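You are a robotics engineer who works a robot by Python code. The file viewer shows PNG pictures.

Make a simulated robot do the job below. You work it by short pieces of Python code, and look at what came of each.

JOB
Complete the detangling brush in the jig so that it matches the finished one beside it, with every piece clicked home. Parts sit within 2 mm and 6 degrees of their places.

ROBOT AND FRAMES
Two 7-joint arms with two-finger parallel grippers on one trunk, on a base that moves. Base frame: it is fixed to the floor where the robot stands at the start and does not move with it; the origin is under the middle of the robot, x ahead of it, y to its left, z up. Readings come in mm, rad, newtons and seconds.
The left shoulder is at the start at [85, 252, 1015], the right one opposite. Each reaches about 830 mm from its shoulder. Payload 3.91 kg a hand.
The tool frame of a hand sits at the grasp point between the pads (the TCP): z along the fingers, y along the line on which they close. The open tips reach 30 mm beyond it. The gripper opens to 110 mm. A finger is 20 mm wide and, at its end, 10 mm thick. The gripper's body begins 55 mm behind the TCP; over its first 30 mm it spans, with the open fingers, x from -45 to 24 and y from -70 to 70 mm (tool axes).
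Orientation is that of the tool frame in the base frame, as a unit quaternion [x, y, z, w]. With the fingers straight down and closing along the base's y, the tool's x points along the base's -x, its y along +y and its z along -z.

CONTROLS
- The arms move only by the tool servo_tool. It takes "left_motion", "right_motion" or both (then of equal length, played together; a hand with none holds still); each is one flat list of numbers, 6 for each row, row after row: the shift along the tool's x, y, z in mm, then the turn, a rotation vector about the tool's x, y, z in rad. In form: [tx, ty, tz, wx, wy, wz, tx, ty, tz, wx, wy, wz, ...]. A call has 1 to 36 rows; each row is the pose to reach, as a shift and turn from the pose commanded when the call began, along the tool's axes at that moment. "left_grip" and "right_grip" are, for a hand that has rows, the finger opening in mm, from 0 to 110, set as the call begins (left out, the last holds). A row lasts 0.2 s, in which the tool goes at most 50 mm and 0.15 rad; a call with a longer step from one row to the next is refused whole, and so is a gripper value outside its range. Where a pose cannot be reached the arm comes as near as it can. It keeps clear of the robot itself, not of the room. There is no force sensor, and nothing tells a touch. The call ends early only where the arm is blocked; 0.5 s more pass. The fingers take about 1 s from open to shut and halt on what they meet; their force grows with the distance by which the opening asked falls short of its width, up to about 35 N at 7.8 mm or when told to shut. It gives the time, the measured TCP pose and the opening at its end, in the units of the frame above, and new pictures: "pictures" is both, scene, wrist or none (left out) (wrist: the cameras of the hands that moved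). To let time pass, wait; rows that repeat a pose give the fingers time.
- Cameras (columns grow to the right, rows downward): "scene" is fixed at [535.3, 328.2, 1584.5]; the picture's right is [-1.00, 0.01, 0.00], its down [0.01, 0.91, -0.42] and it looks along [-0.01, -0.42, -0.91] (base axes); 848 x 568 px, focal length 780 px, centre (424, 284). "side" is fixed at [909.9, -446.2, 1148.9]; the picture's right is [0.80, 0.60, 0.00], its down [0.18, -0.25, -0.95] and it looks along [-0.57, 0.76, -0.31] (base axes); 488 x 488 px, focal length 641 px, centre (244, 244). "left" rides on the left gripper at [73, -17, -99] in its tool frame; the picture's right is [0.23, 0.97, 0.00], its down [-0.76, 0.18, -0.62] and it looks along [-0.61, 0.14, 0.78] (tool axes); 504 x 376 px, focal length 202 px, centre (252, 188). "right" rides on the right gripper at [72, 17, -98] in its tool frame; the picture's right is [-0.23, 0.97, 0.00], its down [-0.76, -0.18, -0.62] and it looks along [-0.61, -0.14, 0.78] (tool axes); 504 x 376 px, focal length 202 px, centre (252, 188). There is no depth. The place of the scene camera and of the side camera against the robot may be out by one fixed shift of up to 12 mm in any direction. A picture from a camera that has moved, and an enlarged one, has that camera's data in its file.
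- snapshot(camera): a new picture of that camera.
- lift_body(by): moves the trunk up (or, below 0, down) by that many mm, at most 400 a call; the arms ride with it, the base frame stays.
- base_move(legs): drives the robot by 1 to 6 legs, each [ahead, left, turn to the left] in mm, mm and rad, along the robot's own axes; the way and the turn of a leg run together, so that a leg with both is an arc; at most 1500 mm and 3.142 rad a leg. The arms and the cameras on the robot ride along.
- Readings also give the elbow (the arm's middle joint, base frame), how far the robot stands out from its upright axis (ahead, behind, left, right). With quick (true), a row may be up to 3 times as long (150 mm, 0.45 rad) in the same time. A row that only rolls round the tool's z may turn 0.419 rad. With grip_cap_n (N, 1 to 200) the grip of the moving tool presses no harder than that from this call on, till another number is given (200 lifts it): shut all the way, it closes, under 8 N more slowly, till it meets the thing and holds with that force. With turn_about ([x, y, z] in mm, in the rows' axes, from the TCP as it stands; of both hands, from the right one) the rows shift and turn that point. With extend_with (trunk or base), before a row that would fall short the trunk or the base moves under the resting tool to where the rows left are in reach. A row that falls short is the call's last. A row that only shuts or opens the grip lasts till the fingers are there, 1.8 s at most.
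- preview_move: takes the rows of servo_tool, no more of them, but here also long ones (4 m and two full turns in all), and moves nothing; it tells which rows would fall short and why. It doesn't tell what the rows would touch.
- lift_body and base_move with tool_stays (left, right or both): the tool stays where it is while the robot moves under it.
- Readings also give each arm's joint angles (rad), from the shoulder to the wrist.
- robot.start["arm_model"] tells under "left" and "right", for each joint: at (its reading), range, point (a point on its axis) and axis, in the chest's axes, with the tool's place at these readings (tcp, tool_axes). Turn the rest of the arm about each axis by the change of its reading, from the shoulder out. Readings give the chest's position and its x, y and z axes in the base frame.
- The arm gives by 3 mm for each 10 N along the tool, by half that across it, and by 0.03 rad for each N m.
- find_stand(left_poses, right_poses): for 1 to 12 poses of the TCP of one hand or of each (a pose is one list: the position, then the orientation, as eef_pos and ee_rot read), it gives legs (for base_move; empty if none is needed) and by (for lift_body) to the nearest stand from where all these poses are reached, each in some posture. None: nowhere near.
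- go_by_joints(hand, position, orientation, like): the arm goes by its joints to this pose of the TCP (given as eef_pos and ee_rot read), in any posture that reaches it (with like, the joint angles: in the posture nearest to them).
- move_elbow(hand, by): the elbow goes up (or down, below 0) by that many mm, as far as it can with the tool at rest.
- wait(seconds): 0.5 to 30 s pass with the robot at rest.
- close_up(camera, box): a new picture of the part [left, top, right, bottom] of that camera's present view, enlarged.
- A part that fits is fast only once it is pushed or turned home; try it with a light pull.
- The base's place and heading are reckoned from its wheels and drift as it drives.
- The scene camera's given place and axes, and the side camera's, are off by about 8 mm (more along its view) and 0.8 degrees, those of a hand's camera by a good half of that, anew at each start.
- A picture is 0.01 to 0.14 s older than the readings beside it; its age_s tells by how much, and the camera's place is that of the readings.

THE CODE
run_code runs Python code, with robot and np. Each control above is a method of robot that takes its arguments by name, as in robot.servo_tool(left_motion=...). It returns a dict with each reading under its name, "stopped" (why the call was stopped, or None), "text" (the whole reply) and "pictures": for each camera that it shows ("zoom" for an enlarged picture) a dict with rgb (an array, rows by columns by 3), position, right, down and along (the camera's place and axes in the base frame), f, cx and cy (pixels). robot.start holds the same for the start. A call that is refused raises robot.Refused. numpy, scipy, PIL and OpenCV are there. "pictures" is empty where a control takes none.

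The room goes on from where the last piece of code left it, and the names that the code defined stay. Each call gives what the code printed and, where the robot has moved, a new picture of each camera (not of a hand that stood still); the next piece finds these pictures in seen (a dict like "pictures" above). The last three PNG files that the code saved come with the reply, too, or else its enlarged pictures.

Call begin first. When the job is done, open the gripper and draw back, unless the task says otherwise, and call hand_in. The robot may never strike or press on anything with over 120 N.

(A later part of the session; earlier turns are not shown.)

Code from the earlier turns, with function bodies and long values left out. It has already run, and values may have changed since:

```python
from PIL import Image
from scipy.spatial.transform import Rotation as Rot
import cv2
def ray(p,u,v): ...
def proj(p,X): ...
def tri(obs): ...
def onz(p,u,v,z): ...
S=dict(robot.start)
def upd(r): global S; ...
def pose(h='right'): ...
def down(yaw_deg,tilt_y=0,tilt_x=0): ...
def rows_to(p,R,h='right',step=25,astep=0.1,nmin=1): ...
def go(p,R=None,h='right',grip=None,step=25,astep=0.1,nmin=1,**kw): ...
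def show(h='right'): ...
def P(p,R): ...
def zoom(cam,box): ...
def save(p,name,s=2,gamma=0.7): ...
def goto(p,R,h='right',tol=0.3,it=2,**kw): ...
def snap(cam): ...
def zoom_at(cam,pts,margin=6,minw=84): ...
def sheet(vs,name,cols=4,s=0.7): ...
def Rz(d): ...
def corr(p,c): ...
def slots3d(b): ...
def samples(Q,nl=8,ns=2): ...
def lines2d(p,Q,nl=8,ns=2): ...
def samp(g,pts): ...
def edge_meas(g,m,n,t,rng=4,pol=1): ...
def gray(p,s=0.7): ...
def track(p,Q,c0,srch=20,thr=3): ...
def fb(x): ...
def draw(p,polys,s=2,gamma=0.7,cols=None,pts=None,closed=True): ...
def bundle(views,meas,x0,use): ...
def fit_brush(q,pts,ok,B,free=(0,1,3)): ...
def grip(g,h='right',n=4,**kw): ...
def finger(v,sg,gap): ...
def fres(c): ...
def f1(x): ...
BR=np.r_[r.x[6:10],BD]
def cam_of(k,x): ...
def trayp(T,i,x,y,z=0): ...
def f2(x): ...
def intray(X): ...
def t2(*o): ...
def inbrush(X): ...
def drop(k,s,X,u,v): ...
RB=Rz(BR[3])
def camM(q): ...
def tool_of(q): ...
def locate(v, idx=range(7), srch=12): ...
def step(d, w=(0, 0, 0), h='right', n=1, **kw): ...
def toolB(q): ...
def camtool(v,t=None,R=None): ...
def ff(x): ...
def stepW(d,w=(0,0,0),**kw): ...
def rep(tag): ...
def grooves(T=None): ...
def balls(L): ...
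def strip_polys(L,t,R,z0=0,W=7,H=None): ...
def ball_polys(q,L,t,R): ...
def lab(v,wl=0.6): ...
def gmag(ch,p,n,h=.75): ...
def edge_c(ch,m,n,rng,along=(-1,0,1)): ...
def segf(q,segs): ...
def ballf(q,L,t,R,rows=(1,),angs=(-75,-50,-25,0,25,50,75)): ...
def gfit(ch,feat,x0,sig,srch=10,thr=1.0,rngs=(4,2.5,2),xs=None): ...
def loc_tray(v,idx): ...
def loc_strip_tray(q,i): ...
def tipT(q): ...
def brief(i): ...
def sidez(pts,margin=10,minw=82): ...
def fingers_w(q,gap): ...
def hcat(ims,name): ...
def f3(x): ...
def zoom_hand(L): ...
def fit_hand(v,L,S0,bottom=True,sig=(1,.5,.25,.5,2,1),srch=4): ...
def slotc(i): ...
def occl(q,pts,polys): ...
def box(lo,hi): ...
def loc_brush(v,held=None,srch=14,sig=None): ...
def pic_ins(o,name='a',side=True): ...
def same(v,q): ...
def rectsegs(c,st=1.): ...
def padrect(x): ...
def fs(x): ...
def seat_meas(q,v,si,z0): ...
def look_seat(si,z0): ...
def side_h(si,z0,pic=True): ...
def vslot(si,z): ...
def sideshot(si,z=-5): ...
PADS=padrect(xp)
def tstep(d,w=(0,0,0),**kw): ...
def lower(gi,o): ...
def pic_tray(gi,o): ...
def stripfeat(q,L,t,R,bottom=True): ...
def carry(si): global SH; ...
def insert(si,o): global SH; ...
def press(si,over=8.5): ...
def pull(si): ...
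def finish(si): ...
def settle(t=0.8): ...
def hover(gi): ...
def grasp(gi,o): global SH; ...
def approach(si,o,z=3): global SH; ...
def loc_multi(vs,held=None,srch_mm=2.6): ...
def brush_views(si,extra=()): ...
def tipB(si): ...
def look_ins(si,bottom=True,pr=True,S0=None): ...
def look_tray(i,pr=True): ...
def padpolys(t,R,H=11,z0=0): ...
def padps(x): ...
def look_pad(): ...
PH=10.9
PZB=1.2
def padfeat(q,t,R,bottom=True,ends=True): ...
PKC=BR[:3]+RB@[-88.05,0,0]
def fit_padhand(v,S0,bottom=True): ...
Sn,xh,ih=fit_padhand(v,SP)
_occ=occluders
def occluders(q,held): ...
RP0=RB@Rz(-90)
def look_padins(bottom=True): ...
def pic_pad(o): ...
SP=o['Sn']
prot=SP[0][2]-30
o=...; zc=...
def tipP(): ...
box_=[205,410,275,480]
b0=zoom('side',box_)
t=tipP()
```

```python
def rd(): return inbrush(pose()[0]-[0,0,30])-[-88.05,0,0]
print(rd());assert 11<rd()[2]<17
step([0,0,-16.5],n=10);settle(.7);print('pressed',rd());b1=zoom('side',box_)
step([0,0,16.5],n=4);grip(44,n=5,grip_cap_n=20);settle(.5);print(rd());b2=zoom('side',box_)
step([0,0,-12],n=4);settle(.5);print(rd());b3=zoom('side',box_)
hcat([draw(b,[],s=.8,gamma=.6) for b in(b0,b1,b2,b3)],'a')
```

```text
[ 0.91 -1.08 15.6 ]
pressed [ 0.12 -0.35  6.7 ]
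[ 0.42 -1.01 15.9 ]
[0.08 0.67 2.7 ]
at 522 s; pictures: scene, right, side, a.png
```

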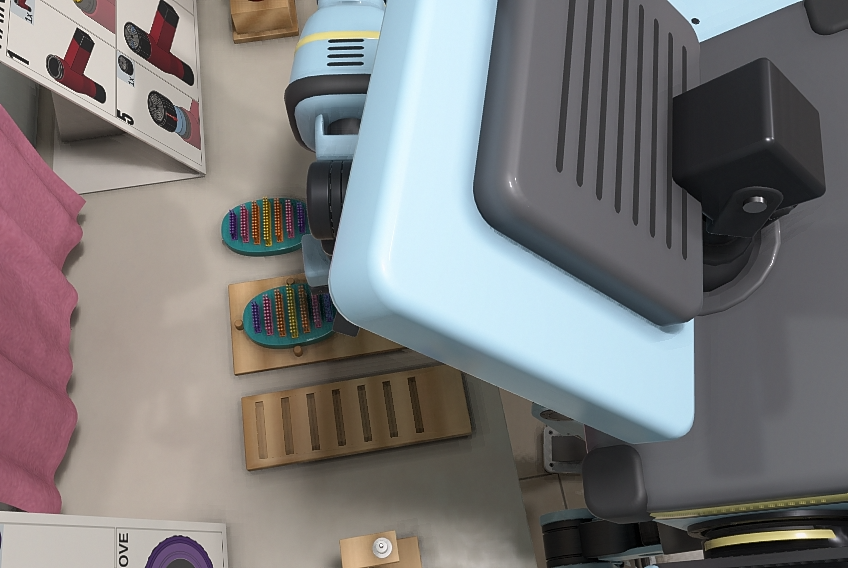

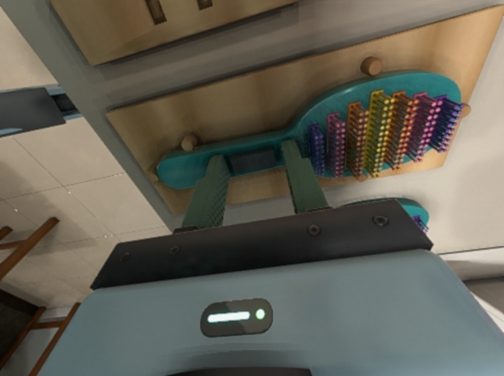

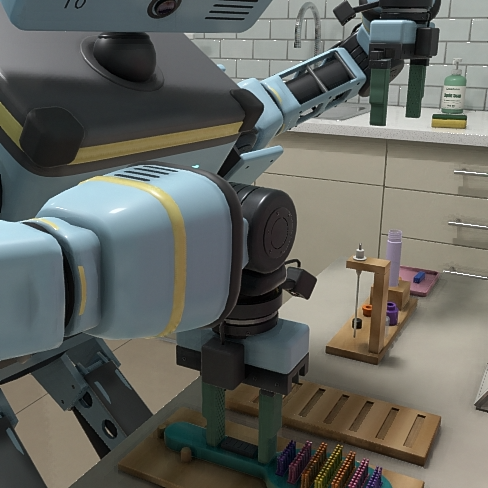

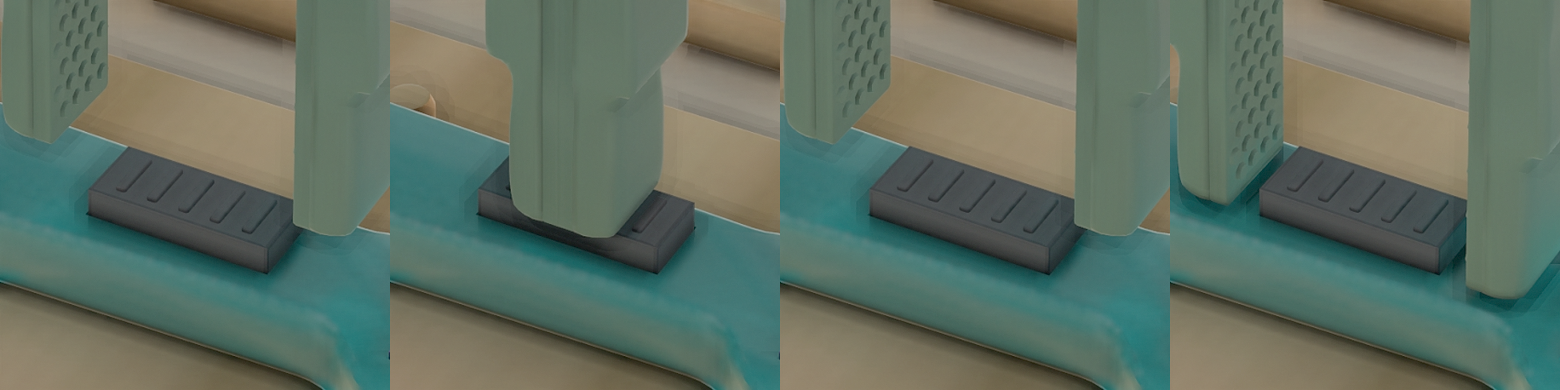

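```python
grip(0,n=9,grip_cap_n=4);settle(.8);print('gap',S['right_finger_gap'],rd());c0=zoom('side',[150,378,260,488]);d0=zoom('side',box_)
step([0,0,3],n=3);settle(.6);print(rd());c1=zoom('side',[150,378,260,488]);d1=zoom('side',box_)
step([0,0,-3],n=3);settle(.6);grip(46,n=4,grip_cap_n=20);step([0,0,60],n=6);settle(.5);c2=zoom('side',[150,378,260,488])
def ana(s0,s1):
    a=cv2.cvtColor(s0['rgb'],cv2.COLOR_RGB2GRAY);b=cv2.cvtColor(s1['rgb'],cv2.COLOR_RGB2GRAY)
    return (255*(np.stack([a,b,b],-1)/255.)**.6).astype(np.uint8)
Image.fromarray(np.vstack([np.hstack([draw(d0,[],s=1,gamma=.6),draw(d1,[],s=1,gamma=.6)]),np.hstack([ana(c0,c1),ana(c0,c2)])])).save('a.png')
```

```text
gap 33.8 [-0.33  0.63  2.8 ]
[0.77 0.56 6.  ]
at 532 s; pictures: scene, right, side, a.png
```

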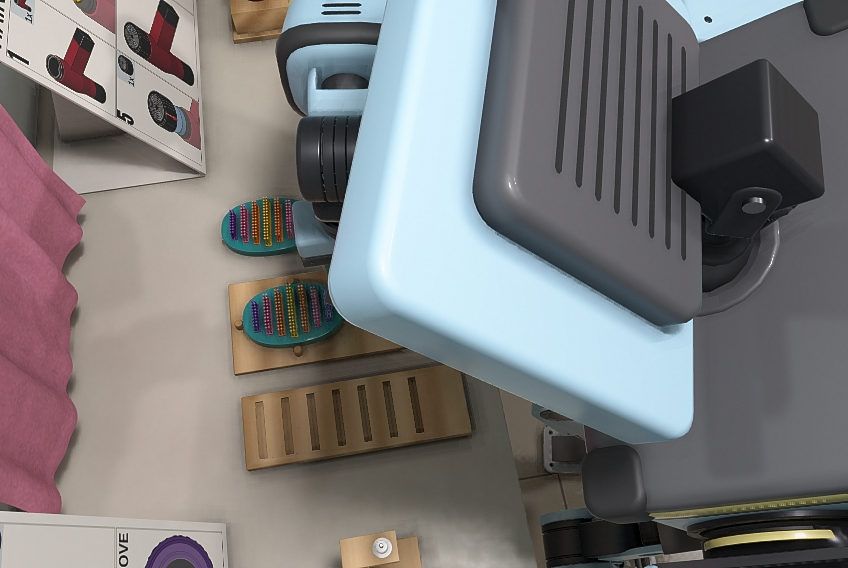

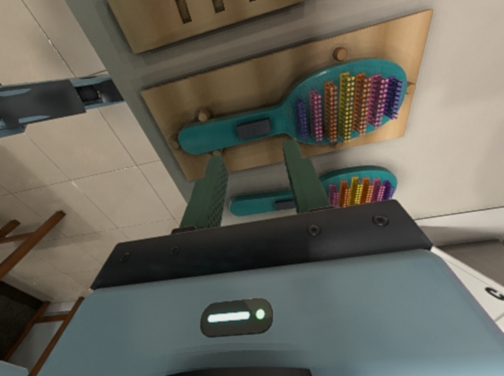

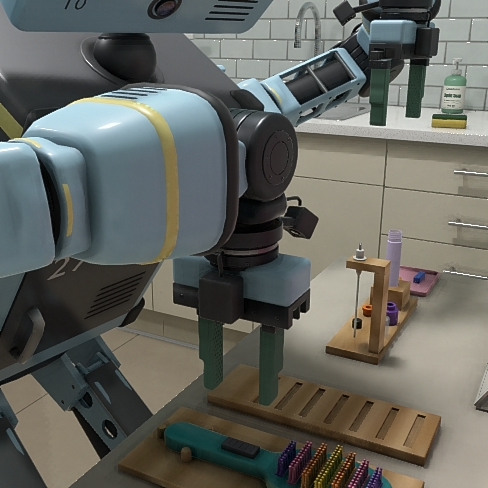

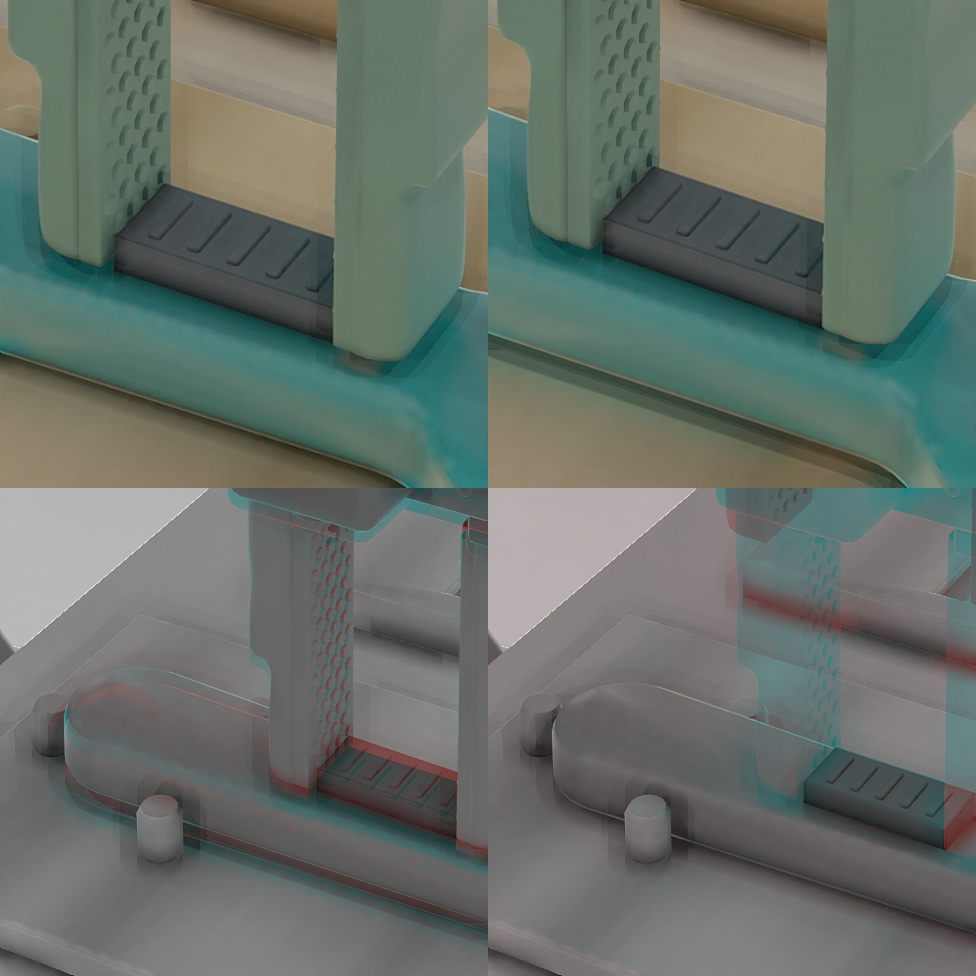

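```python
go([600,-30,1000],down(-81),grip=110);go([600,-20,1050],down(0));settle()
r=upd(robot.base_move(legs=[[-200,0,0]]));show();print(S['robot x, y, heading'])
a=zoom('scene',[212,185,462,365]);save(a,'a',s=1.7,gamma=.9)
b=zoom('scene',[316,195,376,235]);c=zoom('scene',[340,280,400,320])
hcat([draw(b,[],s=.8),draw(c,[],s=.8)],'b')
save(zoom('side',[150,368,400,488]),'c',s=2,gamma=.85)
```

```text
right [ 399.5  -22.6 1050.9] yaw,ry,rx [-0.23  0.23  0.23] gap 110.4 t 539.8
[-2.2, 79.9, 0.003]
at 540 s; pictures: scene, right, left, side, a.png, b.png, c.png
```

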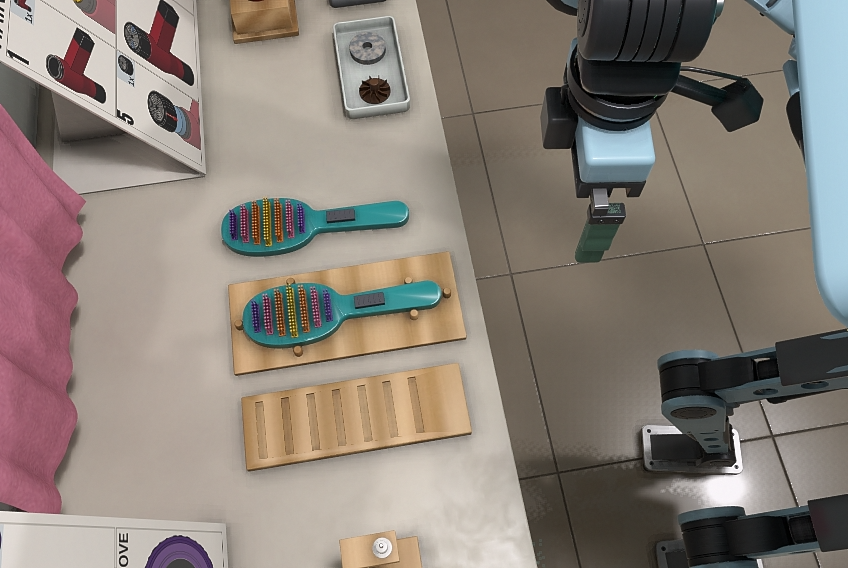

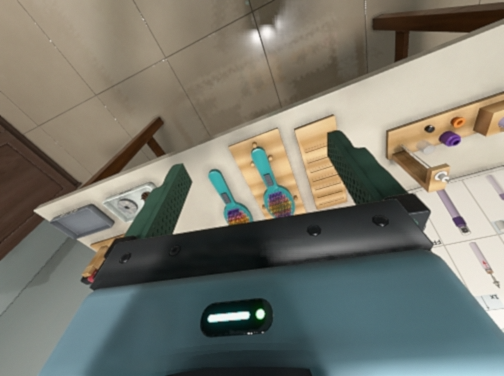

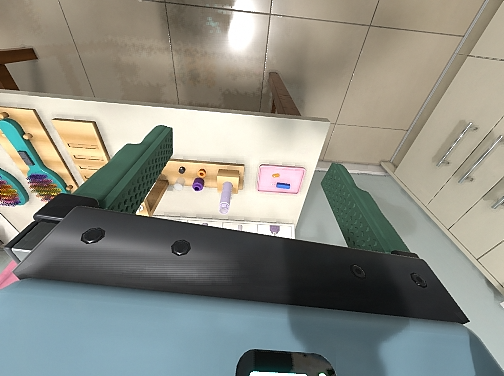

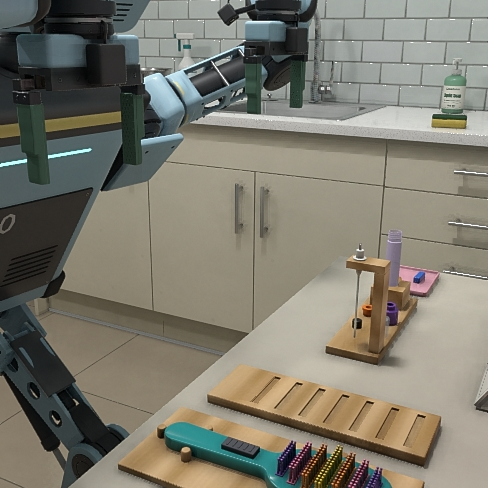

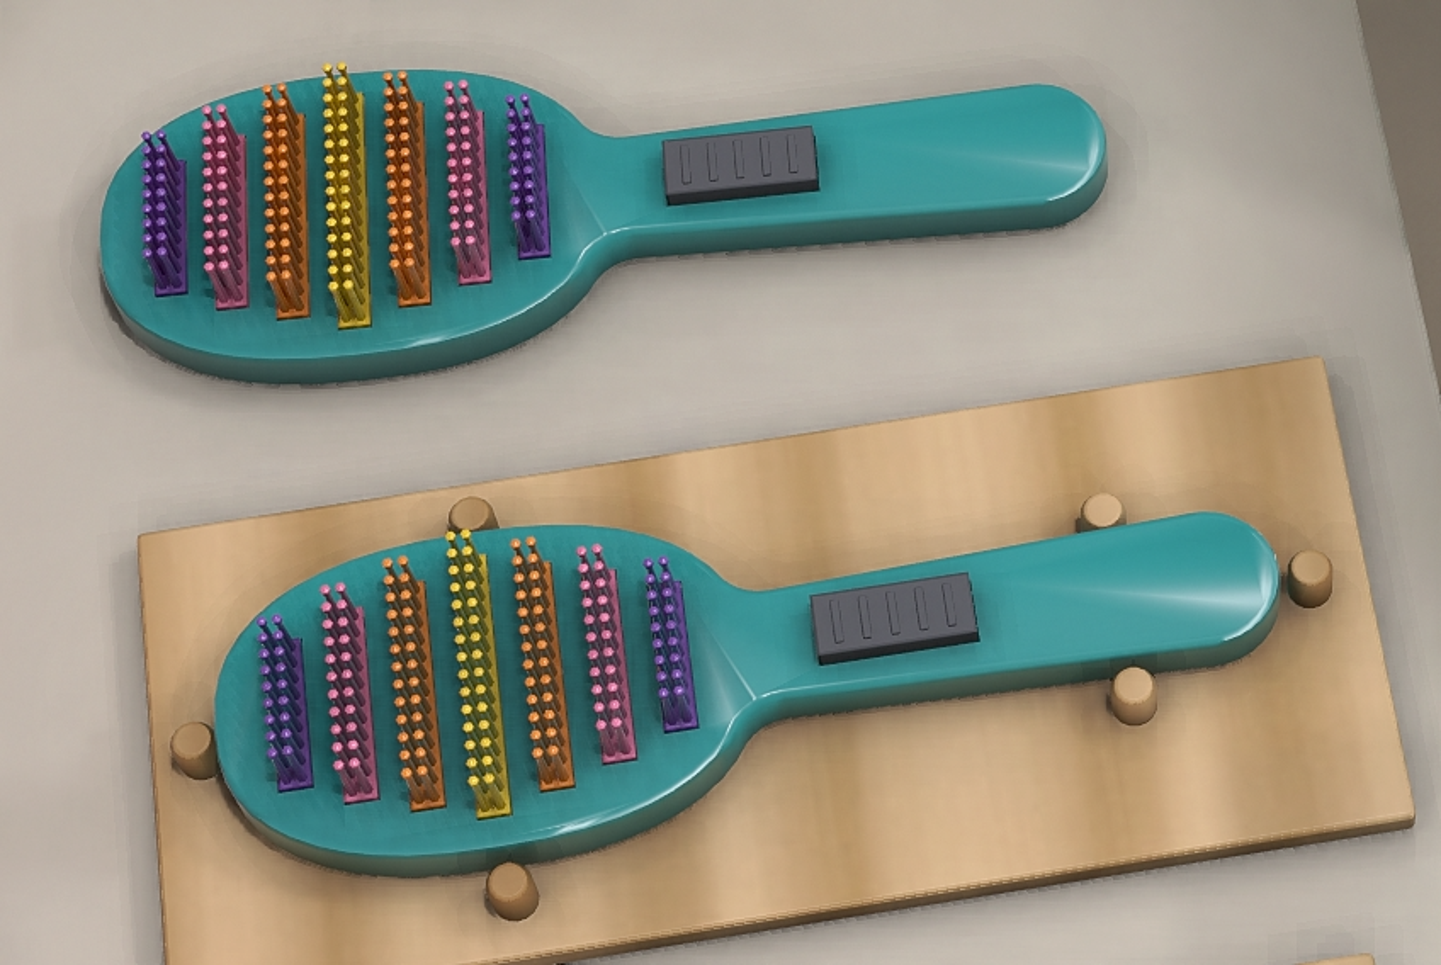

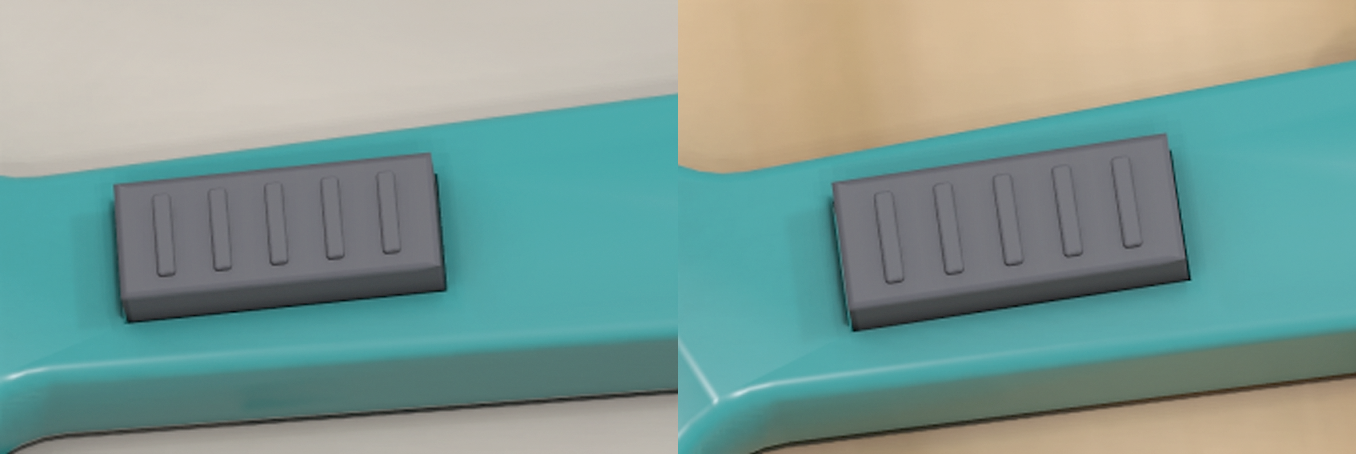

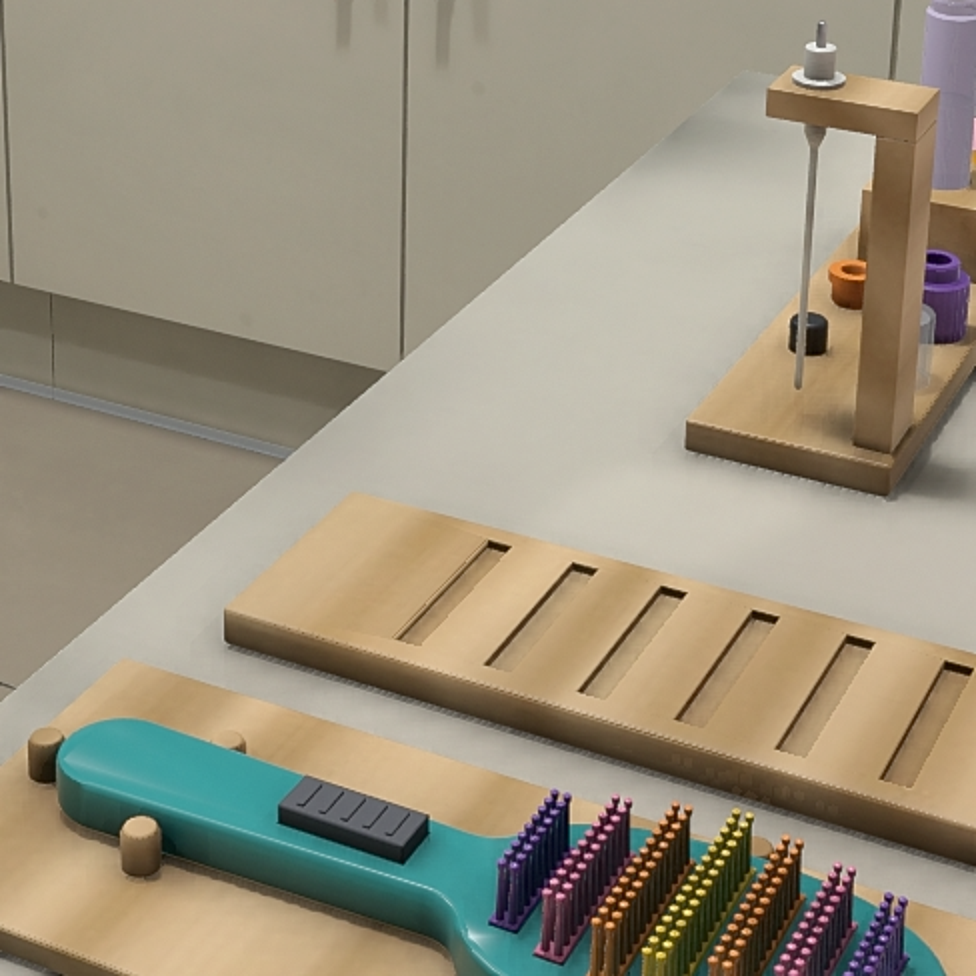

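Request:
hand_in()

```text
Handed in.
```

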